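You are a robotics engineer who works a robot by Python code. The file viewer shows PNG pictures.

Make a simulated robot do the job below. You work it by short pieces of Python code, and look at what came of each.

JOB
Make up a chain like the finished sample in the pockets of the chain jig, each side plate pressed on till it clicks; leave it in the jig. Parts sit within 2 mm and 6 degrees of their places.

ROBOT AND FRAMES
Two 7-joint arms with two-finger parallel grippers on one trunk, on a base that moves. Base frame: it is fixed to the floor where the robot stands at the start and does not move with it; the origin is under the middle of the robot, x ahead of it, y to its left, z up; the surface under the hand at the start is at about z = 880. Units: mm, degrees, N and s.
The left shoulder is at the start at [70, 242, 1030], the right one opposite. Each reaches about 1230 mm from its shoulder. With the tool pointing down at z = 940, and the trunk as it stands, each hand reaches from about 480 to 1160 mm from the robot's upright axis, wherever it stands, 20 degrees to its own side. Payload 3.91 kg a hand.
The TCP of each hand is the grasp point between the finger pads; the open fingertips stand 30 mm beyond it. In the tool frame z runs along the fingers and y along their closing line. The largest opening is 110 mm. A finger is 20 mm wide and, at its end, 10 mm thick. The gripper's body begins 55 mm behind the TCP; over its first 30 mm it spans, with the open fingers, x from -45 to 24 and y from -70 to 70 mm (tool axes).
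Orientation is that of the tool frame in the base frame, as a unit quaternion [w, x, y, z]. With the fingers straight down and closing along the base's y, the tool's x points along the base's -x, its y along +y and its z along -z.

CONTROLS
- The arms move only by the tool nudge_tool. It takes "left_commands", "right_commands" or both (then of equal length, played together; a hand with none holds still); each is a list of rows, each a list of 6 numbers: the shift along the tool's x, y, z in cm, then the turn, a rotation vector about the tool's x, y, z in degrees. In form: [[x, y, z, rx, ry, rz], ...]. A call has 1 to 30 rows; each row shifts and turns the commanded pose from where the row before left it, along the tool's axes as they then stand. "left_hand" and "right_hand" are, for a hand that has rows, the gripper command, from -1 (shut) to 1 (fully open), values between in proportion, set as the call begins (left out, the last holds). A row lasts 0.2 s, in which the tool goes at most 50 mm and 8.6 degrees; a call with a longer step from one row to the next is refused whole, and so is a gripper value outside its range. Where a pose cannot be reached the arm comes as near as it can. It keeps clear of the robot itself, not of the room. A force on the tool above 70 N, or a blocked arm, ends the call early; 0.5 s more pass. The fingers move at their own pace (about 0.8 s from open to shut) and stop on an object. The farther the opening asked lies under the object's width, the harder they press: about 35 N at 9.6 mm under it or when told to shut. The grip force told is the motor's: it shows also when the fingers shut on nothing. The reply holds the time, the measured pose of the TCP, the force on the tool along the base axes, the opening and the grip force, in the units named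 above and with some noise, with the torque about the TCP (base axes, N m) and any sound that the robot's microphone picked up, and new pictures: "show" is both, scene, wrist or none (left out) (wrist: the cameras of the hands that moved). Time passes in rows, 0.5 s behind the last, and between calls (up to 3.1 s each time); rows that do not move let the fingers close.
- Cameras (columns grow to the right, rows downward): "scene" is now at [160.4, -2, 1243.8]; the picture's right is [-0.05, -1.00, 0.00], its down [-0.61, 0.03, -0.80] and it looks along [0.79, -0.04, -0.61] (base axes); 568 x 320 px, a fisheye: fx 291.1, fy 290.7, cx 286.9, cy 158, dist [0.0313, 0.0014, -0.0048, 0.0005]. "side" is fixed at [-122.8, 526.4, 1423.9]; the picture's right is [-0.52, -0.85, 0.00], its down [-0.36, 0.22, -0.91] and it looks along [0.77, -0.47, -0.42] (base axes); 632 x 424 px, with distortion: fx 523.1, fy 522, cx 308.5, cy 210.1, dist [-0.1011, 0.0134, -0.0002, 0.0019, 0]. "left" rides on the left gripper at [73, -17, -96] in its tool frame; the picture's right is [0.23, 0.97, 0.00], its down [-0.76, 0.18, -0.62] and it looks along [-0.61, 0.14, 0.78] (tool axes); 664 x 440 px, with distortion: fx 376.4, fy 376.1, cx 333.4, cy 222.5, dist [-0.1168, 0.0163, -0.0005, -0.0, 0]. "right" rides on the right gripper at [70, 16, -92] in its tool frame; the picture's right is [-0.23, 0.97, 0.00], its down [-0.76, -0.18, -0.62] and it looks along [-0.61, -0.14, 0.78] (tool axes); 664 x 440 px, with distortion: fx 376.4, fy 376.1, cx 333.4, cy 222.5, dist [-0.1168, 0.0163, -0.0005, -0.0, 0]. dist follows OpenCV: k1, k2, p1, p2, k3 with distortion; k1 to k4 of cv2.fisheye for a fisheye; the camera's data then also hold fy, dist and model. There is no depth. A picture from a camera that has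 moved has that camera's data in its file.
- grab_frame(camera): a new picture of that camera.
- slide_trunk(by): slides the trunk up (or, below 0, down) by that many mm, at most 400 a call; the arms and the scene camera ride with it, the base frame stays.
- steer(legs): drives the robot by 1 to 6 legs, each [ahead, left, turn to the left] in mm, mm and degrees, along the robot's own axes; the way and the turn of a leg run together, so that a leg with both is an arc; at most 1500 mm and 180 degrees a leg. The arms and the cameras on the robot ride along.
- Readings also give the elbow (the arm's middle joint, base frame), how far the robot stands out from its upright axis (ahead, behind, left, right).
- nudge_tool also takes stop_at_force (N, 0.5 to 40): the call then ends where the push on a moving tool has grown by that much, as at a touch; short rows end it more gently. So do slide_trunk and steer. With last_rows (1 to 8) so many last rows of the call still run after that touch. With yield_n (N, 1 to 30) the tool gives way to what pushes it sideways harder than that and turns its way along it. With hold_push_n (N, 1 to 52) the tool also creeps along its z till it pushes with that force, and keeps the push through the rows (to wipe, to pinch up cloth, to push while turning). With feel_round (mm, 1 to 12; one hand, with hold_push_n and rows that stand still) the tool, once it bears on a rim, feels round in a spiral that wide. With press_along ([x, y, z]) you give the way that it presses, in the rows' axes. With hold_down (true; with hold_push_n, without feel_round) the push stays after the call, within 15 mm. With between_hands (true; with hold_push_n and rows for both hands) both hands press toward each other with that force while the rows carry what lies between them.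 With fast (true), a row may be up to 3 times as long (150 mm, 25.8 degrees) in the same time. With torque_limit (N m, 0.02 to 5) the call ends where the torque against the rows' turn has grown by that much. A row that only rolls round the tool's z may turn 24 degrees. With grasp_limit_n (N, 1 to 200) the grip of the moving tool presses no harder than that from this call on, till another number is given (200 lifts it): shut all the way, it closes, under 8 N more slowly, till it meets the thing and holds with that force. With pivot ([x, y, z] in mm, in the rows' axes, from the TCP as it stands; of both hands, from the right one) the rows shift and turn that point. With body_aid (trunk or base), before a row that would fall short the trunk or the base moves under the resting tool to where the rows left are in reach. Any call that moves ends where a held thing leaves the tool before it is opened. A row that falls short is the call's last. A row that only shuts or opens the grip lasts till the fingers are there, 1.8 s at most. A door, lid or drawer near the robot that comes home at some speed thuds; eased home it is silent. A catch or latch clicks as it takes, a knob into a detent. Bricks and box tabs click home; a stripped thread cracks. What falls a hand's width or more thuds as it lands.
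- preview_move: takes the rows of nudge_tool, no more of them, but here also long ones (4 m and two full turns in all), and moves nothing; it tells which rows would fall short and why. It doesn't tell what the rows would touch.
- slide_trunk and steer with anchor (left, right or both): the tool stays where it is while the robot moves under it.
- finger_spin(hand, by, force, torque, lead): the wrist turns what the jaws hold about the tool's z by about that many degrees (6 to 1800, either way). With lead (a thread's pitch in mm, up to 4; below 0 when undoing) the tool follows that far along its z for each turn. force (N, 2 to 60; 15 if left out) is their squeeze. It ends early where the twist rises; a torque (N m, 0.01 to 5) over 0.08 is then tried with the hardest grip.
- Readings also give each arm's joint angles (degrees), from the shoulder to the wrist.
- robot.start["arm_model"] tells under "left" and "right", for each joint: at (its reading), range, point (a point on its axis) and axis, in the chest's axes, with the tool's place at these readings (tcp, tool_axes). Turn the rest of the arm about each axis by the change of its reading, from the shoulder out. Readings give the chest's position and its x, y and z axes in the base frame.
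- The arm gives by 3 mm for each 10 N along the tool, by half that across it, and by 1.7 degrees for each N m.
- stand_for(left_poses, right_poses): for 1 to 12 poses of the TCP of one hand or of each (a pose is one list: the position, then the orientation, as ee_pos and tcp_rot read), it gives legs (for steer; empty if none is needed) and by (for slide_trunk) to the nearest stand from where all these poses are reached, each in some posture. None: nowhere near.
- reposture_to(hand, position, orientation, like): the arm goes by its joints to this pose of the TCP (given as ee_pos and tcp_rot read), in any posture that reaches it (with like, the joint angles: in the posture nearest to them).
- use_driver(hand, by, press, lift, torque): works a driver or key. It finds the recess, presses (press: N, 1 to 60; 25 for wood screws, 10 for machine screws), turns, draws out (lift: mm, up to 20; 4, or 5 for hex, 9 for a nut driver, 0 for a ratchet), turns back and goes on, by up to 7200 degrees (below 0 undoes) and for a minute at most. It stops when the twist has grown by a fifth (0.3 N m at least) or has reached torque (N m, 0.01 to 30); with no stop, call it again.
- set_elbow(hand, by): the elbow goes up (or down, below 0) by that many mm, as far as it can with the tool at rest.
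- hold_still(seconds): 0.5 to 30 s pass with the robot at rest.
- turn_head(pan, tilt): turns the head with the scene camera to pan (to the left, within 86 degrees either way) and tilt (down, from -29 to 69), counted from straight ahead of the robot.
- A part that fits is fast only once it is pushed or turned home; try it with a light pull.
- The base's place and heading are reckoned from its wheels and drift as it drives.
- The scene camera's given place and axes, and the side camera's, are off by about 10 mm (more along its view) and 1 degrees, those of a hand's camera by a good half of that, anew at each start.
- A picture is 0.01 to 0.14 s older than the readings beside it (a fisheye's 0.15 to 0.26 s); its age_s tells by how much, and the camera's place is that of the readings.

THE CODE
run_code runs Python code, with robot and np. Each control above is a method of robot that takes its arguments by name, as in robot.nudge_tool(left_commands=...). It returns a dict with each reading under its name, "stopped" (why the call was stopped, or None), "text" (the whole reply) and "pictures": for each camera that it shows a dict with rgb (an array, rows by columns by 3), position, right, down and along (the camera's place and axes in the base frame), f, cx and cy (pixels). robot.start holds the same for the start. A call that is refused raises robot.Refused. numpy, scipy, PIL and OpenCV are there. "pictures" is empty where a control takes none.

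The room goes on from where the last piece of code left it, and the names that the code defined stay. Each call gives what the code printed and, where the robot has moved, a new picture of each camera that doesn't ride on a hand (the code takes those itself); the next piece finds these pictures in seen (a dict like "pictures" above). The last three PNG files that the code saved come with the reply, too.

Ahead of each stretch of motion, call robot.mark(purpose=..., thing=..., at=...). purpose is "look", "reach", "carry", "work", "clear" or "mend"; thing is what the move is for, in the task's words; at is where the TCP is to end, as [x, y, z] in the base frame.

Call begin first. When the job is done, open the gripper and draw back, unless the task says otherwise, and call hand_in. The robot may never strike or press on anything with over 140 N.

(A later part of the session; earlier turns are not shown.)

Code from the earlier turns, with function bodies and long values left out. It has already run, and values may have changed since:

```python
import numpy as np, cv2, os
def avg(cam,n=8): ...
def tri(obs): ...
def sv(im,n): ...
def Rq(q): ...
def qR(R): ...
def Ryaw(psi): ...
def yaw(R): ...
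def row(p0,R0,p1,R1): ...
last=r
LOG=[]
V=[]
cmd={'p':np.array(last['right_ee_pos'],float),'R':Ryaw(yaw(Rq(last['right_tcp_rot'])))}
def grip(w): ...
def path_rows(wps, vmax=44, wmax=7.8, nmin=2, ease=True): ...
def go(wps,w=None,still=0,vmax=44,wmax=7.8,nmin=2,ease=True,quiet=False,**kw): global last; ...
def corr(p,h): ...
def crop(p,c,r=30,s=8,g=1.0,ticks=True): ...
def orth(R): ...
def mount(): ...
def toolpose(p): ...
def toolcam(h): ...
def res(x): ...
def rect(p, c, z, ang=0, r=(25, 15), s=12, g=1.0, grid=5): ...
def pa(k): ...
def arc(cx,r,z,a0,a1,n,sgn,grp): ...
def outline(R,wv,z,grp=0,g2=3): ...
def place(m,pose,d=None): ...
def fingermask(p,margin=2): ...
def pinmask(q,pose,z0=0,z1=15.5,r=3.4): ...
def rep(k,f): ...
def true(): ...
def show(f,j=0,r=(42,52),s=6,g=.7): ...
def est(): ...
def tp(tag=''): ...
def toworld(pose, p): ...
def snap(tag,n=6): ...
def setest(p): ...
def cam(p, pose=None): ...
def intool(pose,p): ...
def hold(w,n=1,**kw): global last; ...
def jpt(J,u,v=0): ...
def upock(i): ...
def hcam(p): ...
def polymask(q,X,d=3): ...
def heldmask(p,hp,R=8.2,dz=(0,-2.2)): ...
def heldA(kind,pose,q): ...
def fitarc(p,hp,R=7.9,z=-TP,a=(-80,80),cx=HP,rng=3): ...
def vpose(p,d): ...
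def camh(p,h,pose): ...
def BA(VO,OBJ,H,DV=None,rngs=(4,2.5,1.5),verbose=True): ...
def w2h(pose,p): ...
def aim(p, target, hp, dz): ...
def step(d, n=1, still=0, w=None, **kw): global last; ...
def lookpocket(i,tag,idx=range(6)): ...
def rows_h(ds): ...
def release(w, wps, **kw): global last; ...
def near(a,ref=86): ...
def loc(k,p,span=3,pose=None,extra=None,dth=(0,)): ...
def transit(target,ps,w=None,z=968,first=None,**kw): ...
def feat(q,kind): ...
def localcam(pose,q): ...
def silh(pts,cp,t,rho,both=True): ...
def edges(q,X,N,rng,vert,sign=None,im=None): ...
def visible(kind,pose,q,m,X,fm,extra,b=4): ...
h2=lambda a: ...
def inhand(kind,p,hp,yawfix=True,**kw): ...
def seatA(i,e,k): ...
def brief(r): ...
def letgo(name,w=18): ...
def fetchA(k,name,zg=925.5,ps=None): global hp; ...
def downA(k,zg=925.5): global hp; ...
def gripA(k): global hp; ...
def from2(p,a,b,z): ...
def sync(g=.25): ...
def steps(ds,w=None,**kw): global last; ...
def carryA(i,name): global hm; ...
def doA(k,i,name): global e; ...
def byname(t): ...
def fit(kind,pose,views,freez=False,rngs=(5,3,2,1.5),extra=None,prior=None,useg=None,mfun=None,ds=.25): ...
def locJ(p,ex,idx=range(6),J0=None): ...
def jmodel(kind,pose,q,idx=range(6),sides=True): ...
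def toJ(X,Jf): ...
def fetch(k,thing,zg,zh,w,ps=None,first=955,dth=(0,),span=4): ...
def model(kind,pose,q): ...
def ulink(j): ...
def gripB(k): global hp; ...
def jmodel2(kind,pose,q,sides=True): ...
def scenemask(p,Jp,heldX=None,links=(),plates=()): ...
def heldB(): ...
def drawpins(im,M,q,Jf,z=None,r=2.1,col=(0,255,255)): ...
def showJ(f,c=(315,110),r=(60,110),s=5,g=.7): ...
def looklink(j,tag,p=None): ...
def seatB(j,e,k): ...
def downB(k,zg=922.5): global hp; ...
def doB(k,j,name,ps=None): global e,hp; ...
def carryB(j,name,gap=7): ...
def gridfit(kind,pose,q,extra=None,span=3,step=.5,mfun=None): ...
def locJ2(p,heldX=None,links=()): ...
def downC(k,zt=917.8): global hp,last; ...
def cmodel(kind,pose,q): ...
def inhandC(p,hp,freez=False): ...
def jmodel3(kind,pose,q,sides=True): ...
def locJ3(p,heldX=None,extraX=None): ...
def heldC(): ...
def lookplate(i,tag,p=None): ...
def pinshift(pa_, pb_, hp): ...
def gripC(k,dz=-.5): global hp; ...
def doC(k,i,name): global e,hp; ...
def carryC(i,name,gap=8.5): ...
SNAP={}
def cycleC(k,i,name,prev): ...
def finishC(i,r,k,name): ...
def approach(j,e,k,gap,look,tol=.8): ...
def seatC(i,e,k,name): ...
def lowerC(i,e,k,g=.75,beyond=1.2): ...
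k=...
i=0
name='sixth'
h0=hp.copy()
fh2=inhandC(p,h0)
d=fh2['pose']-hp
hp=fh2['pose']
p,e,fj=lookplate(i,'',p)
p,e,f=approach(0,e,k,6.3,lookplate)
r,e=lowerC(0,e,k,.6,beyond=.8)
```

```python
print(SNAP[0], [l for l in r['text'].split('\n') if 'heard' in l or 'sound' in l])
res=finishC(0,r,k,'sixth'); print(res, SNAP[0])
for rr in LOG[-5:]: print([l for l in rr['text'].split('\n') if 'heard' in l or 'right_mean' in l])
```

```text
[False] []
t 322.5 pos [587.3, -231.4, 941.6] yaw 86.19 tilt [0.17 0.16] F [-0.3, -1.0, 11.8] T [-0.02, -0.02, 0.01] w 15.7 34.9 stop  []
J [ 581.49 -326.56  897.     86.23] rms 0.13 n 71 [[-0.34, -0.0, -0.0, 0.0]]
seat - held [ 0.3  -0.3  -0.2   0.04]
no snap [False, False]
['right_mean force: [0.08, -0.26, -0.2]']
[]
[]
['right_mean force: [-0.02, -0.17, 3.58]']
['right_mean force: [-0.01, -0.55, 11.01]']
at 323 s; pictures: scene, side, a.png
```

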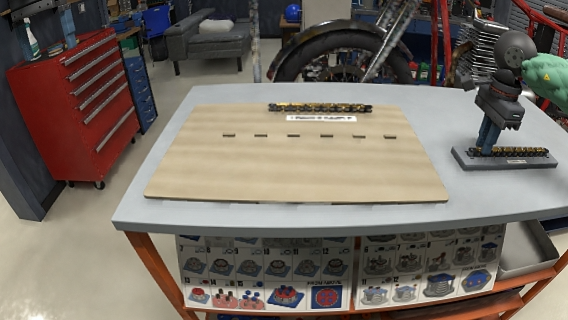

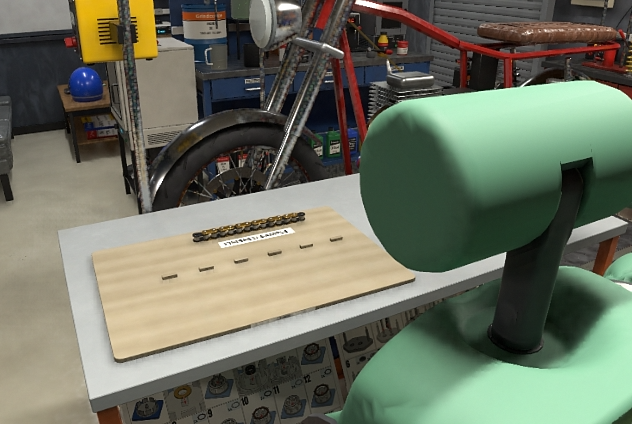

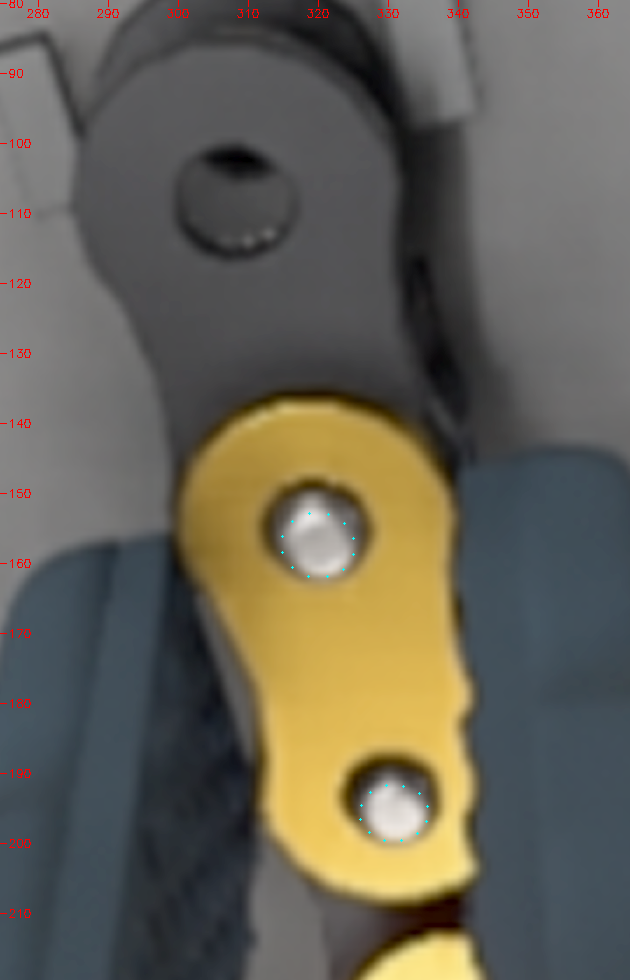

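```python
idx=[n for n,rr in enumerate(LOG) if 'heard' in rr['text']]
for n in idx:
    for m in range(n-1,n+2):
        rr=LOG[m]; print(m, rr['time_s'], rr['right_ee_pos'], rr['right_contact_force'], rr.get('right_mean force'), rr['right_gripper_width'], (rr['stopped'] or '')[:30], [l for l in rr['text'].split('\n') if 'heard' in l])
    print()
print(len(LOG))
print(type(V), len(V), [ (v.get('tag') if isinstance(v,dict) else type(v)) for v in V[-40:]])
```

```text
102 202.2 [575.9, -420.6, 948.3] [-0.2, -0.3, -0.3] None 15.1  []
103 204.1 [575.1, -422.9, 942.7] [-1.2, -1.1, 3.6] None 15.1  ['heard: snap']
104 205.2 [575.1, -422.8, 942.6] [0.0, -1.2, 12.1] [-0.57, -2.08, 12.26] 15.1  []

113 220.9 [578.9, -382.8, 948.9] [0.6, -0.3, -0.6] None 15.5  []
114 222.9 [576.5, -383.5, 941.9] [0.7, -0.6, 2.8] None 15.5  ['heard: snap']
115 223.7 [576.4, -383.3, 941.7] [0.0, -1.7, 11.5] [0.6, -1.15, 11.08] 15.5  []

124 241.1 [581.8, -344.2, 945.9] [-0.4, -0.8, 1.1] None 15.3 stopped in row 6 (right hand): []
125 242.8 [580.6, -344.5, 941.6] [0.0, -2.9, 3.2] None 15.3  ['heard: snap']
126 243.7 [581.2, -344.0, 942.6] [-0.2, -2.8, 12.0] [-0.33, -3.09, 11.09] 15.3  []

135 259.5 [583.4, -306.7, 947.1] [-0.2, -0.1, 0.3] None 15.3  []
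136 261.5 [582.7, -307.1, 942.7] [-0.3, -2.0, 3.7] None 15.3  ['heard: snap']
137 262.4 [583.7, -306.4, 942.4] [-2.0, -3.2, 12.0] [-1.28, -3.32, 12.03] 15.3  []

147 279.9 [585.5, -269.2, 947.4] [0.0, -0.3, -0.6] None 15.5  []
148 281.8 [585.9, -269.6, 942.8] [-0.4, 0.9, 4.2] None 15.5  ['heard: snap']
149 282.7 [587.6, -268.4, 942.2] [-0.4, -2.3, 11.6] [-0.85, -3.58, 11.3] 15.5  ['heard: pop']

148 281.8 [585.9, -269.6, 942.8] [-0.4, 0.9, 4.2] None 15.5  ['heard: snap']
149 282.7 [587.6, -268.4, 942.2] [-0.4, -2.3, 11.6] [-0.85, -3.58, 11.3] 15.5  ['heard: pop']
150 283.8 [584.6, -269.2, 944.5] [-0.8, -0.1, 0.3] [-0.42, -0.45, 0.35] 15.5  []

160 298.2 [586.4, -269.8, 945.9] [-0.1, 0.0, 0.7] [0.08, 0.05, 0.09] 9.0  []
161 299.9 [586.0, -269.8, 944.6] [0.5, -0.1, 2.0] None 9.0 stopped in row 6 (right hand): ['heard: snap']
162 301.2 [586.1, -270.9, 942.5] [-0.1, -0.7, -0.2] None 20.7  []

176
<class 'list'> 175 ['C4low2', 'C4on', 'C4press', 'C4pull', 'C4pull2', 'C4back', 'C4back2', 'rel', 'C5hover', 'C5down', 'C5grip', 'C5hov', 'C5low', 'C5on', 'C5press', 'C5pull', 'C5back', 'C5clear', 'C5on', 'C5press', 'C5pull', 'C5clear2', 'C5on', 'C5rel', 'C5above', 'C5tip', 'C5regrip0', 'C5regrip', 'C5pull', 'C5pull', 'C5back', 'rel', 'C6hover', 'C6down', 'C6grip', 'C6hov', 'C6low', 'C6low2', 'C6on', 'C6press']
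at 323 s; pictures: none, as the robot has not moved
```

```python
c=est()[0]; robot.mark(purpose="work",thing="press the sixth side plate home with the fingertips",at=[float(c[0]),float(c[1]),float(c[2]+2)])
steps([(0,0,2.2),(0,0,1.9),(0,0,0)])
p0,e,f=lookplate(0,k+'ease')
hold(20)
p1=snap(k+'rel')
steps([(0,0,3),(0,0,2.2),(0,0,0)])
p2,e,f=lookplate(0,k+'above')
for rr in LOG[-3:]: print([l for l in rr['text'].split('\n') if 'heard' in l])
sv(np.hstack([crop(q,(320,160),(45,70),5,.8)[0] for q in (p0,p1,p2)]),'a.png')
```

```text
t 323.3 pos [587.5, -231.0, 941.8] yaw 86.19 tilt [0.08 0.08] F [-1.6, -3.5, 2.2] T [-0.04, 0.05, -0.04] w 15.7 34.8 stop  []
J [ 581.72 -326.83  896.18   86.17] rms 0.14 n 71 [[-0.34, 0.0, -0.0, 0.0]]
seat - held [-0.06 -0.19 -0.37  0.05]
t 323.8 pos [587.7, -231.1, 941.2] yaw 86.27 tilt [0.01 0.16] F [0.7, -0.2, 0.1] T [0.0, 0.04, -0.03] w 20.4 0.2 stop  []
t 324.5 pos [587.8, -229.7, 946.1] yaw 86.27 tilt [0.08 0.08] F [0.1, -0.9, -0.4] T [-0.03, -0.01, -0.03] w 20.4 0.0 stop  []
J [ 581.85 -326.37  897.72   86.26] rms 0.15 n 73 [[-0.21, -0.0, -0.01, -0.0]]
seat - held [-0.2  -0.16 -4.38  0.08]
[]
[]
[]
at 325 s; pictures: scene, side, a.png
```

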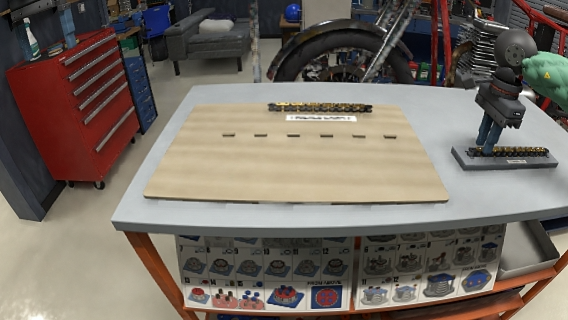

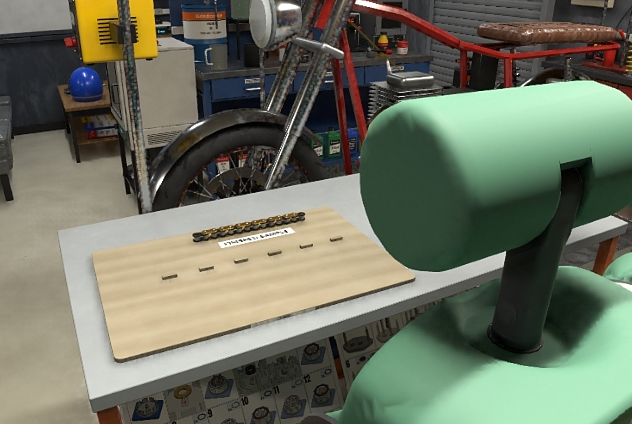

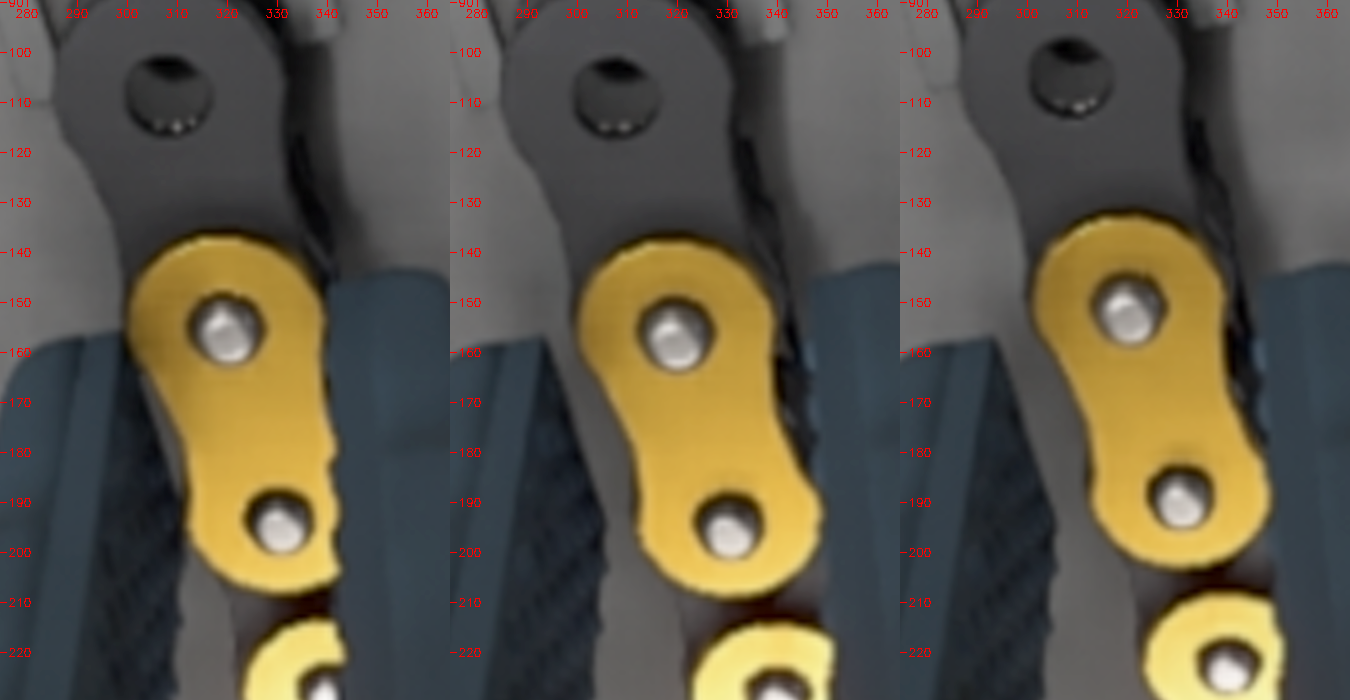

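```python
hold(8)
r=steps([(0,0,-1)]*6,stop_at_force=8)
print([l for l in r['text'].split('\n') if 'heard' in l])
p3,e,f=lookplate(0,k+'tip')
sv(crop(p3,(320,160),(55,70),6,.8)[0],'a.png')
```

```text
t 325.1 pos [587.2, -231.0, 946.8] yaw 86.19 tilt [0.01 0.16] F [0.3, 0.2, -0.2] T [-0.01, -0.01, -0.01] w 8.9 0.1 stop  []
t 327.1 pos [587.8, -229.5, 945.7] yaw 86.19 tilt [0.01 0.16] F [0.8, -0.4, 2.5] T [-0.01, -0.02, 0.01] w 9.0 0.0 stop stopped in row 6 (right hand): the force on the tool changed by as much as  ['heard: snap']
['heard: snap']
J [ 581.11 -325.89  897.17   86.15] rms 0.10 n 64 [[0.0, 0.0, 0.0, 0.0]]
seat - held [ 0.45  0.21 -2.89 -0.01]
at 327 s; pictures: scene, side, a.png
```

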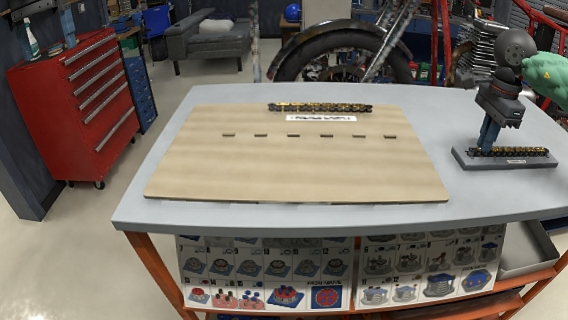

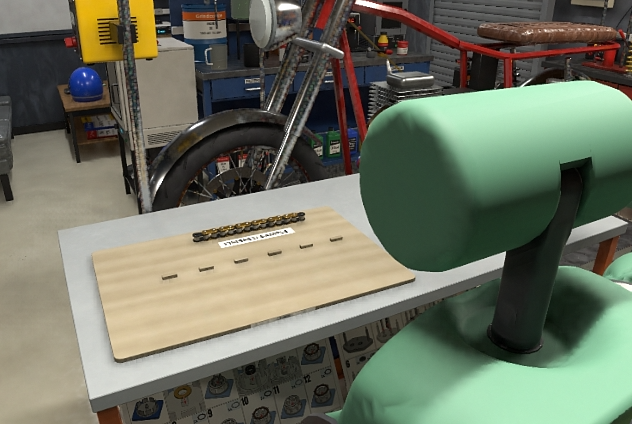

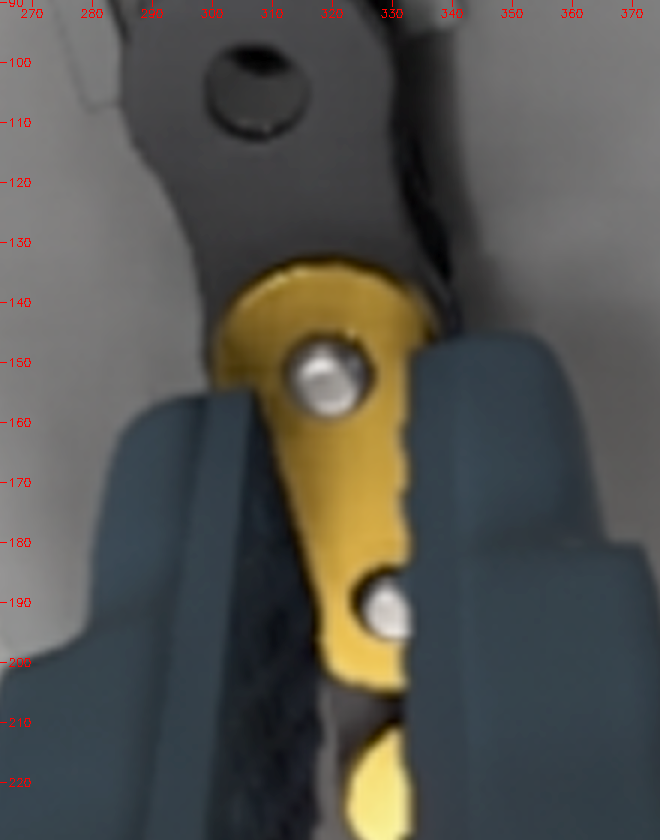

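```python
for m in range(161,168):
    rr=LOG[m]; print(m, rr['time_s'], rr['right_ee_pos'], rr['right_contact_force'], rr.get('right_mean force'), rr['right_gripper_width'])
c=est()[0]; robot.mark(purpose="work",thing="try the sixth side plate with a light pull",at=[float(c[0]),float(c[1]),float(c[2]-1.5)])
steps([(0,0,0),(0,0,-1),(0,0,-1),(0,0,0)],w=21)
p4,e,f=lookplate(0,k+'regrip0')
print([l for l in last['text'].split('\n') if 'heard' in l])
sv(crop(p4,(320,160),(55,70),6,.8)[0],'a.png')
```

```text
161 299.9 [586.0, -269.8, 944.6] [0.5, -0.1, 2.0] None 9.0
162 301.2 [586.1, -270.9, 942.5] [-0.1, -0.7, -0.2] None 20.7
163 301.8 [584.9, -268.7, 942.5] [-0.3, 0.7, 1.5] [-0.3, 0.07, -0.09] 15.2
164 302.7 [584.9, -269.2, 942.6] [-0.1, 0.2, -1.5] [-0.07, -0.14, -1.02] 15.2
165 303.4 [584.1, -270.4, 944.3] [-0.2, -0.2, -1.7] [-0.4, 0.09, -0.88] 15.2
166 304.3 [584.1, -269.5, 941.9] [0.8, -0.3, 0.5] None 15.2
167 305.0 [584.2, -269.4, 941.6] [0.6, -0.5, -0.4] [-0.07, -0.01, 0.84] 25.2
t 328.2 pos [587.8, -229.9, 942.6] yaw 86.19 tilt [-0.24  0.09] F [-0.9, 0.1, 0.0] T [-0.03, 0.0, 0.01] w 20.9 0.1 stop  []
J [ 582.27 -325.71  897.11   86.34] rms 0.19 n 73 [[-0.18, 0.0, -0.01, -0.0]]
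seat - held [ 0.67 -0.29 -0.46  0.13]
[]
at 328 s; pictures: scene, side, a.png
```

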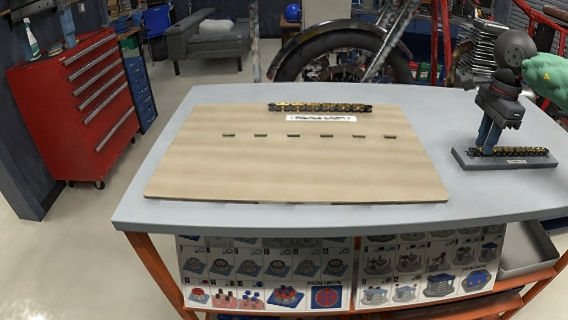

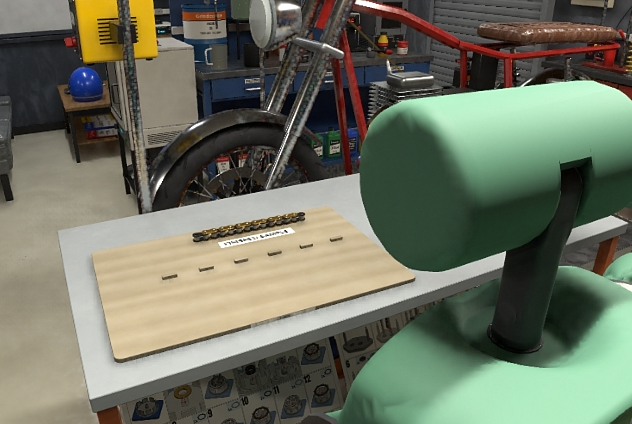

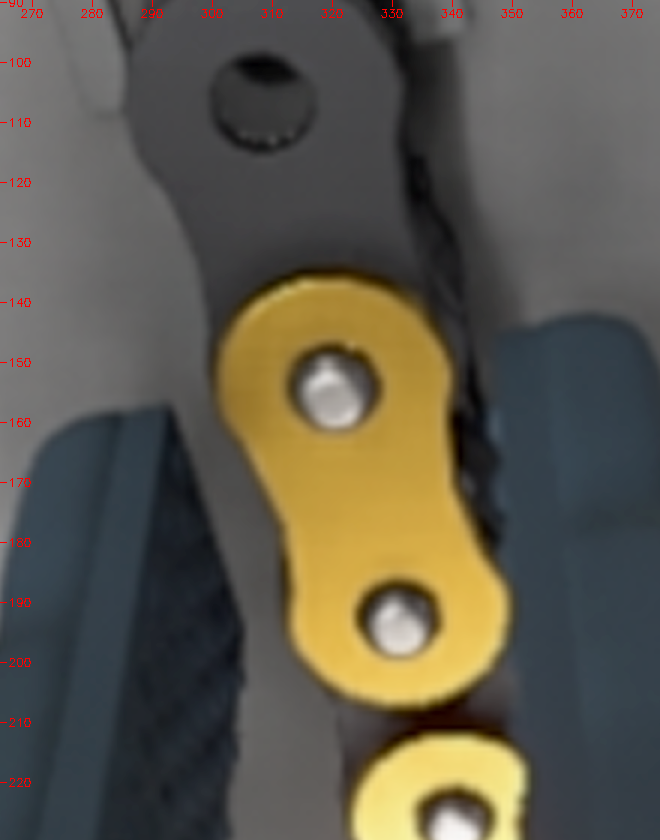

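```python
hold(0,2)
pa,e0,f=lookplate(0,k+'regrip'); print(last['right_gripper_width'],[l for l in last['text'].split('\n') if 'heard' in l])
if last['right_gripper_width']<16.3 and 'pop' not in last['text']:
    steps([(0,0,1.0),(0,0,.8),(0,0,0),(0,0,0)])
    pb,e,f=lookplate(0,k+'pull'); rise=e0[2]-e[2]
    hq=inhandC(pa,hp)['pose']
    print('rise',rise,'pinshift',pinshift(pa,pb,hq).tolist(),last.get('right_mean force'),[l for l in last['text'].split('\n') if 'heard' in l])
    sv(np.hstack([crop(pa,(320,150),(45,70),7,.8)[0],crop(pb,(320,150),(45,70),7,.8)[0]]),'a.png')
else: sv(crop(pa,(320,160),(55,70),6,.8)[0],'a.png')
```

```text
t 329.0 pos [587.8, -228.3, 942.2] yaw 86.19 tilt [-0.24  0.09] F [0.3, -0.9, 1.3] T [-0.01, -0.04, 0.03] w 15.6 35.2 stop  []
J [ 582.31 -325.26  897.23   86.18] rms 0.10 n 72 [[-0.04, -0.0, -0.0, 0.0]]
seat - held [-0.13 -0.19 -0.29  0.02]
15.6 []
t 329.9 pos [588.1, -230.5, 944.4] yaw 86.27 tilt [-0.16  0.17] F [0.9, 0.7, -1.1] T [0.0, 0.01, 0.0] w 15.5 35.3 stop  []
J [ 581.59 -326.21  897.36   86.19] rms 0.23 n 72 [[-0.0, 0.0, -0.0, -0.01]]
seat - held [ 0.24 -0.18 -1.4  -0.01]
held [ -1.72   0.19 -28.85   0.21] rms 0.44 n 78 [[0.47, -0.17, 0.0, 0.28]]
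rise 1.109009552005908 pinshift [[-0.03, 0.06], [-0.02, 0.02]] [0.11, -0.08, -1.28] []
at 330 s; pictures: scene, side, a.png
```

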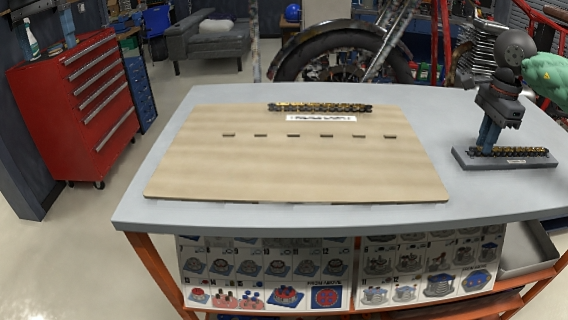

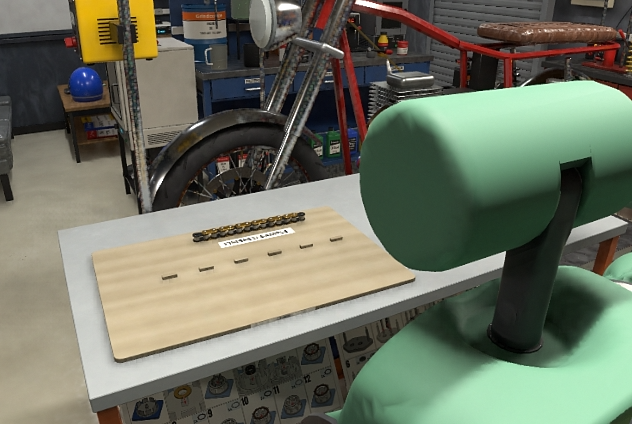

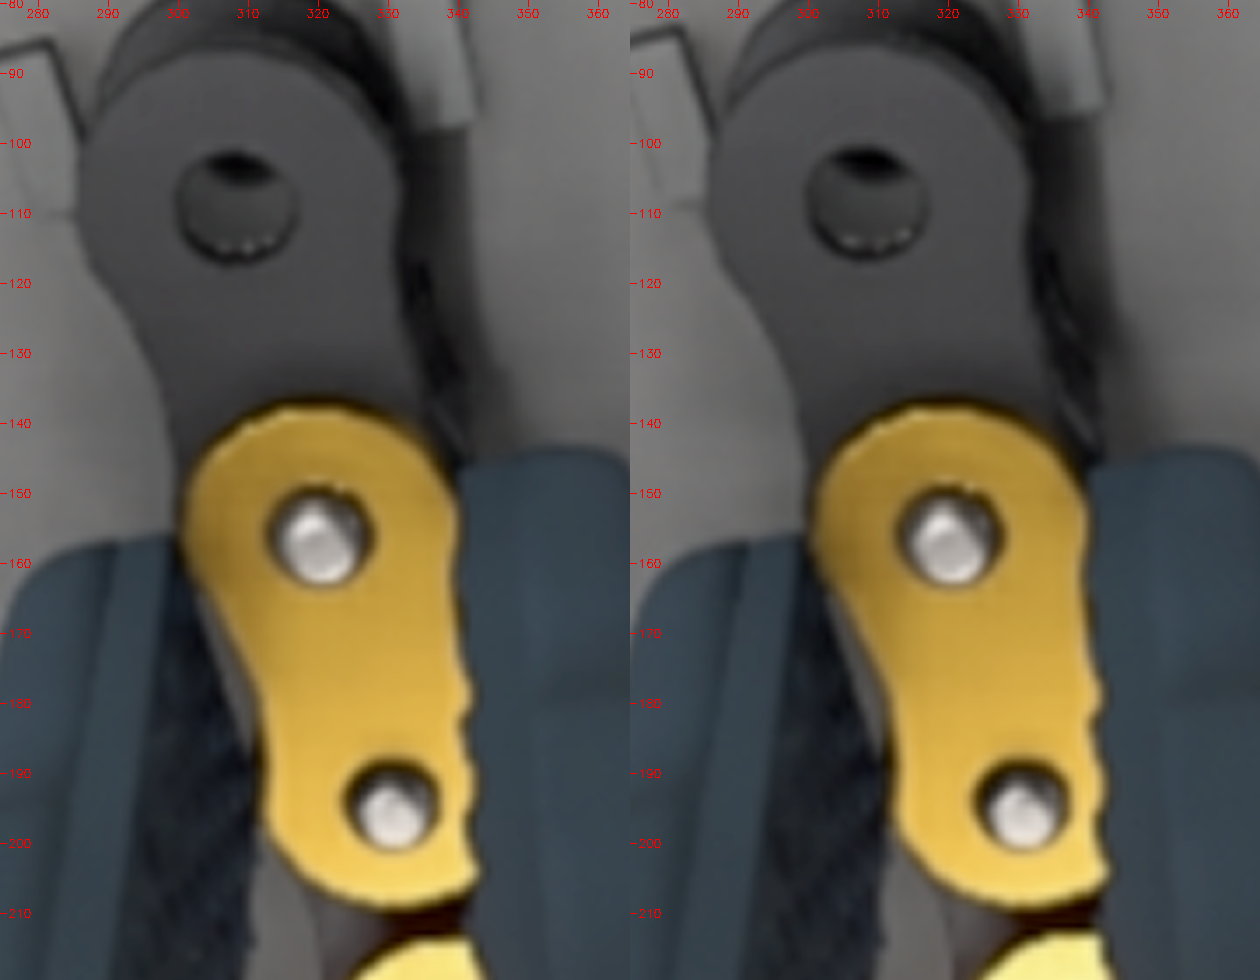

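```python
steps([(0,0,-1.1),(0,0,-.7),(0,0,0)])
p,e,f=lookplate(0,k+'back'); print([l for l in last['text'].split('\n') if 'heard' in l])
if e[2]>-.75 and 'pop' not in last['text']:
    c=est()[0]; tgt=[float(c[0]-3),float(c[1]-20),1050.]
    robot.mark(purpose="clear",thing="finished chain in the chain jig",at=tgt)
    hold(25); print([l for l in last['text'].split('\n') if 'heard' in l])
    sync(); y0=yaw(cmd['R']); c=cmd['p'].copy()
    go([([c[0],c[1],975],y0),(tgt,y0)],w=110,still=2); print([l for l in last['text'].split('\n') if 'heard' in l])
    pf=snap('final'); 
    from PIL import Image
    Image.fromarray(cv2.resize(np.clip(pf['rgb'],0,255).astype(np.uint8),None,fx=2,fy=2,interpolation=cv2.INTER_CUBIC)).save('a.png')
```

```text
t 330.7 pos [588.0, -230.4, 943.0] yaw 86.19 tilt [-0.24  0.09] F [0.0, -0.1, 0.4] T [-0.01, -0.01, 0.02] w 15.5 34.7 stop  []
J [ 581.86 -326.43  897.59   86.16] rms 0.13 n 71 [[-0.03, 0.0, -0.0, 0.0]]
seat - held [-0.18 -0.21 -0.37  0.03]
[]
t 331.5 pos [588.1, -230.8, 943.0] yaw 86.19 tilt [-0.32  0.01] F [0.6, -0.5, 1.1] T [-0.01, -0.02, -0.05] w 25.2 0.2 stop  []
[]
t 333.0 pos [584.3, -250.0, 1049.9] yaw 86.19 tilt [0.01 0.32] F [-0.2, 0.7, -0.6] T [0.0, 0.02, -0.04] w 110.0 0.0 stop  []
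[]
at 333 s; pictures: scene, side, a.png
```

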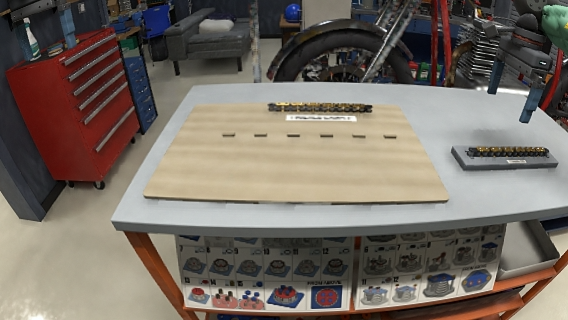

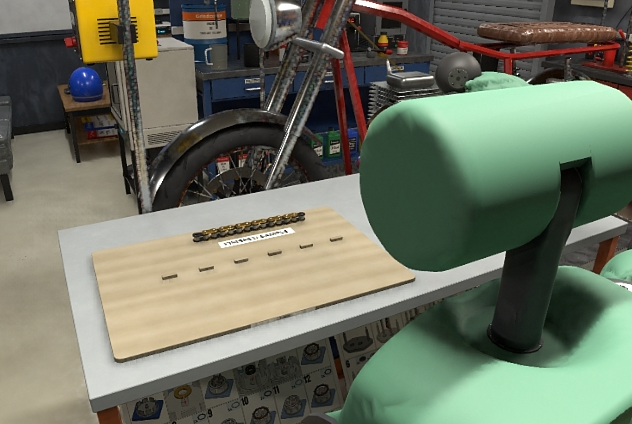

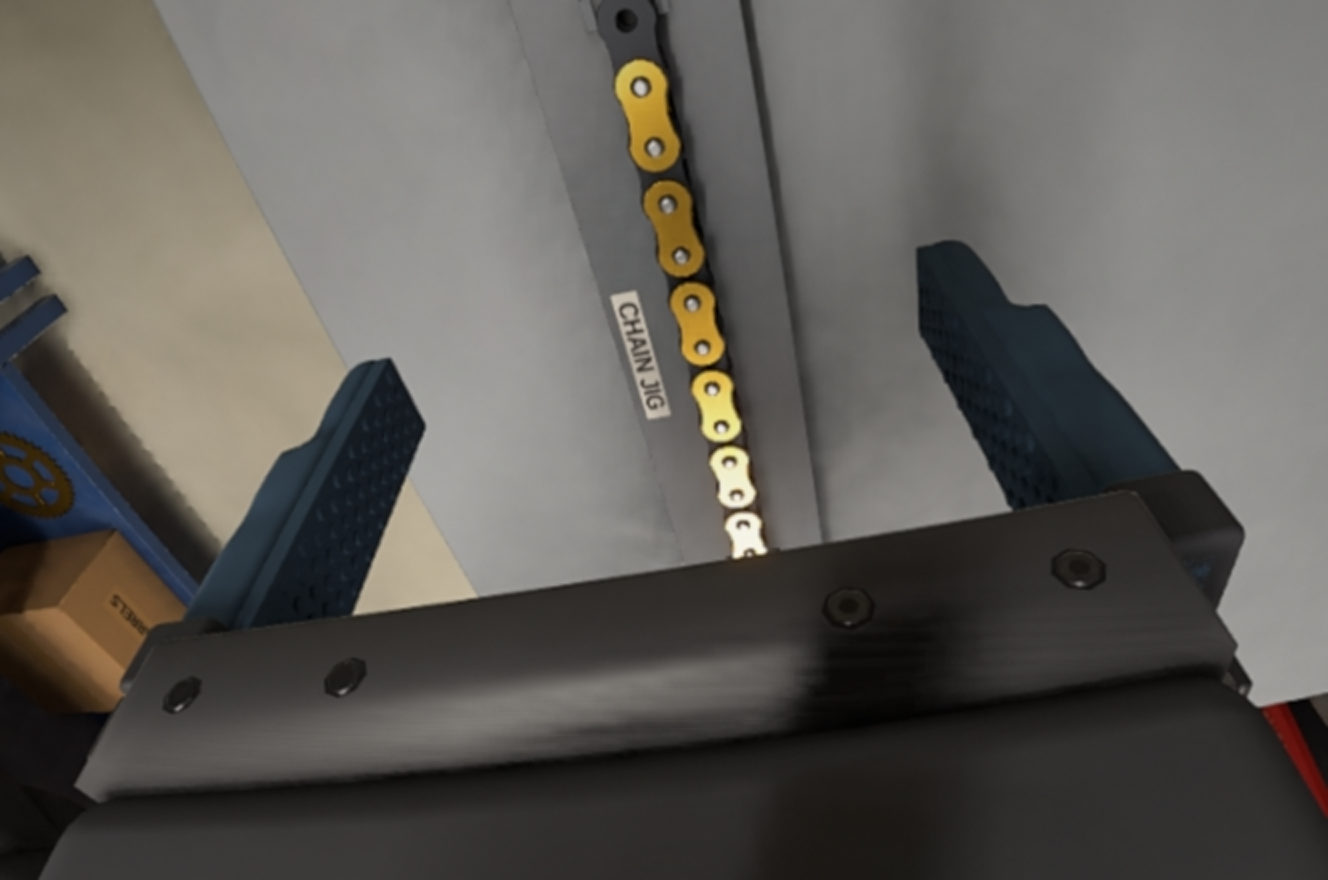

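```python
try:
    f=locJ3(pf,None); rep('J',f); sv(showJ(f,(345,140),(70,145),4),'a.png')
except Exception as ex: print('err',ex)
s=avg('scene')
rgb=s['rgb'] if isinstance(s,dict) else s
a=cv2.resize(np.clip(rgb[135:180,445:565],0,255).astype(np.uint8),None,fx=9,fy=9,interpolation=cv2.INTER_CUBIC)
b=cv2.resize(np.clip(rgb[90:135,260:380],0,255).astype(np.uint8),None,fx=9,fy=9,interpolation=cv2.INTER_CUBIC)
Image.fromarray(np.vstack([a,b])).save('b.png')
```

```text
J [ 582.24 -326.1   897.07   86.23] rms 0.29 n 129 [[-0.09, 0.0, -0.0, -0.01]]
at 333 s; pictures: a.png, b.png
```

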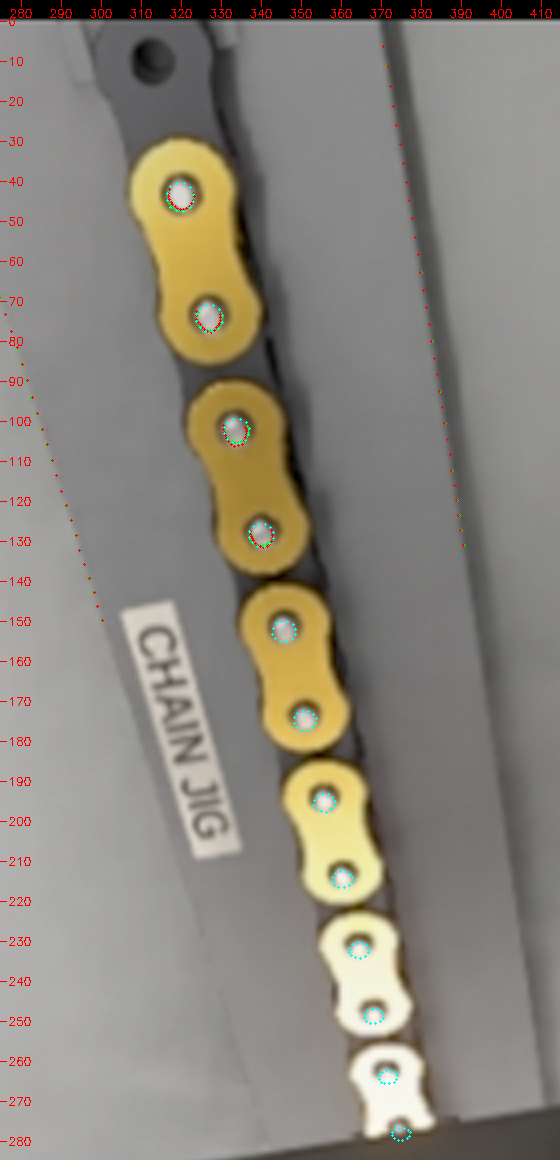

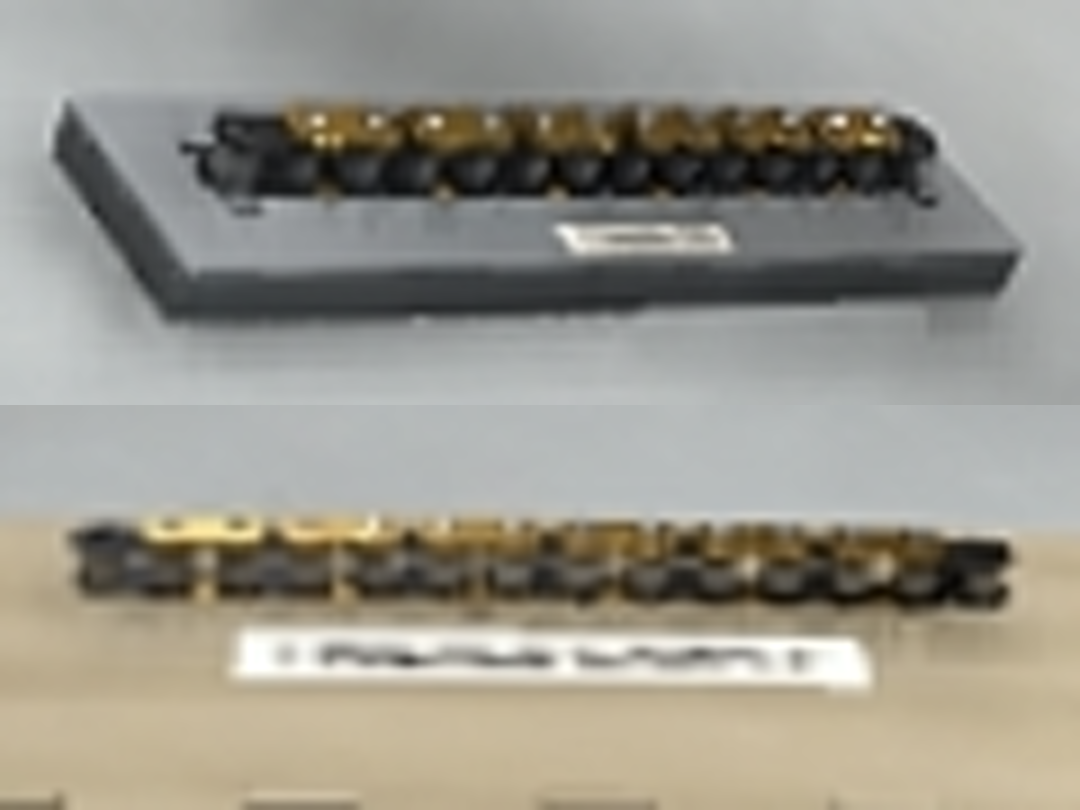

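Request:
hand_in()

```text
Handed in.
```

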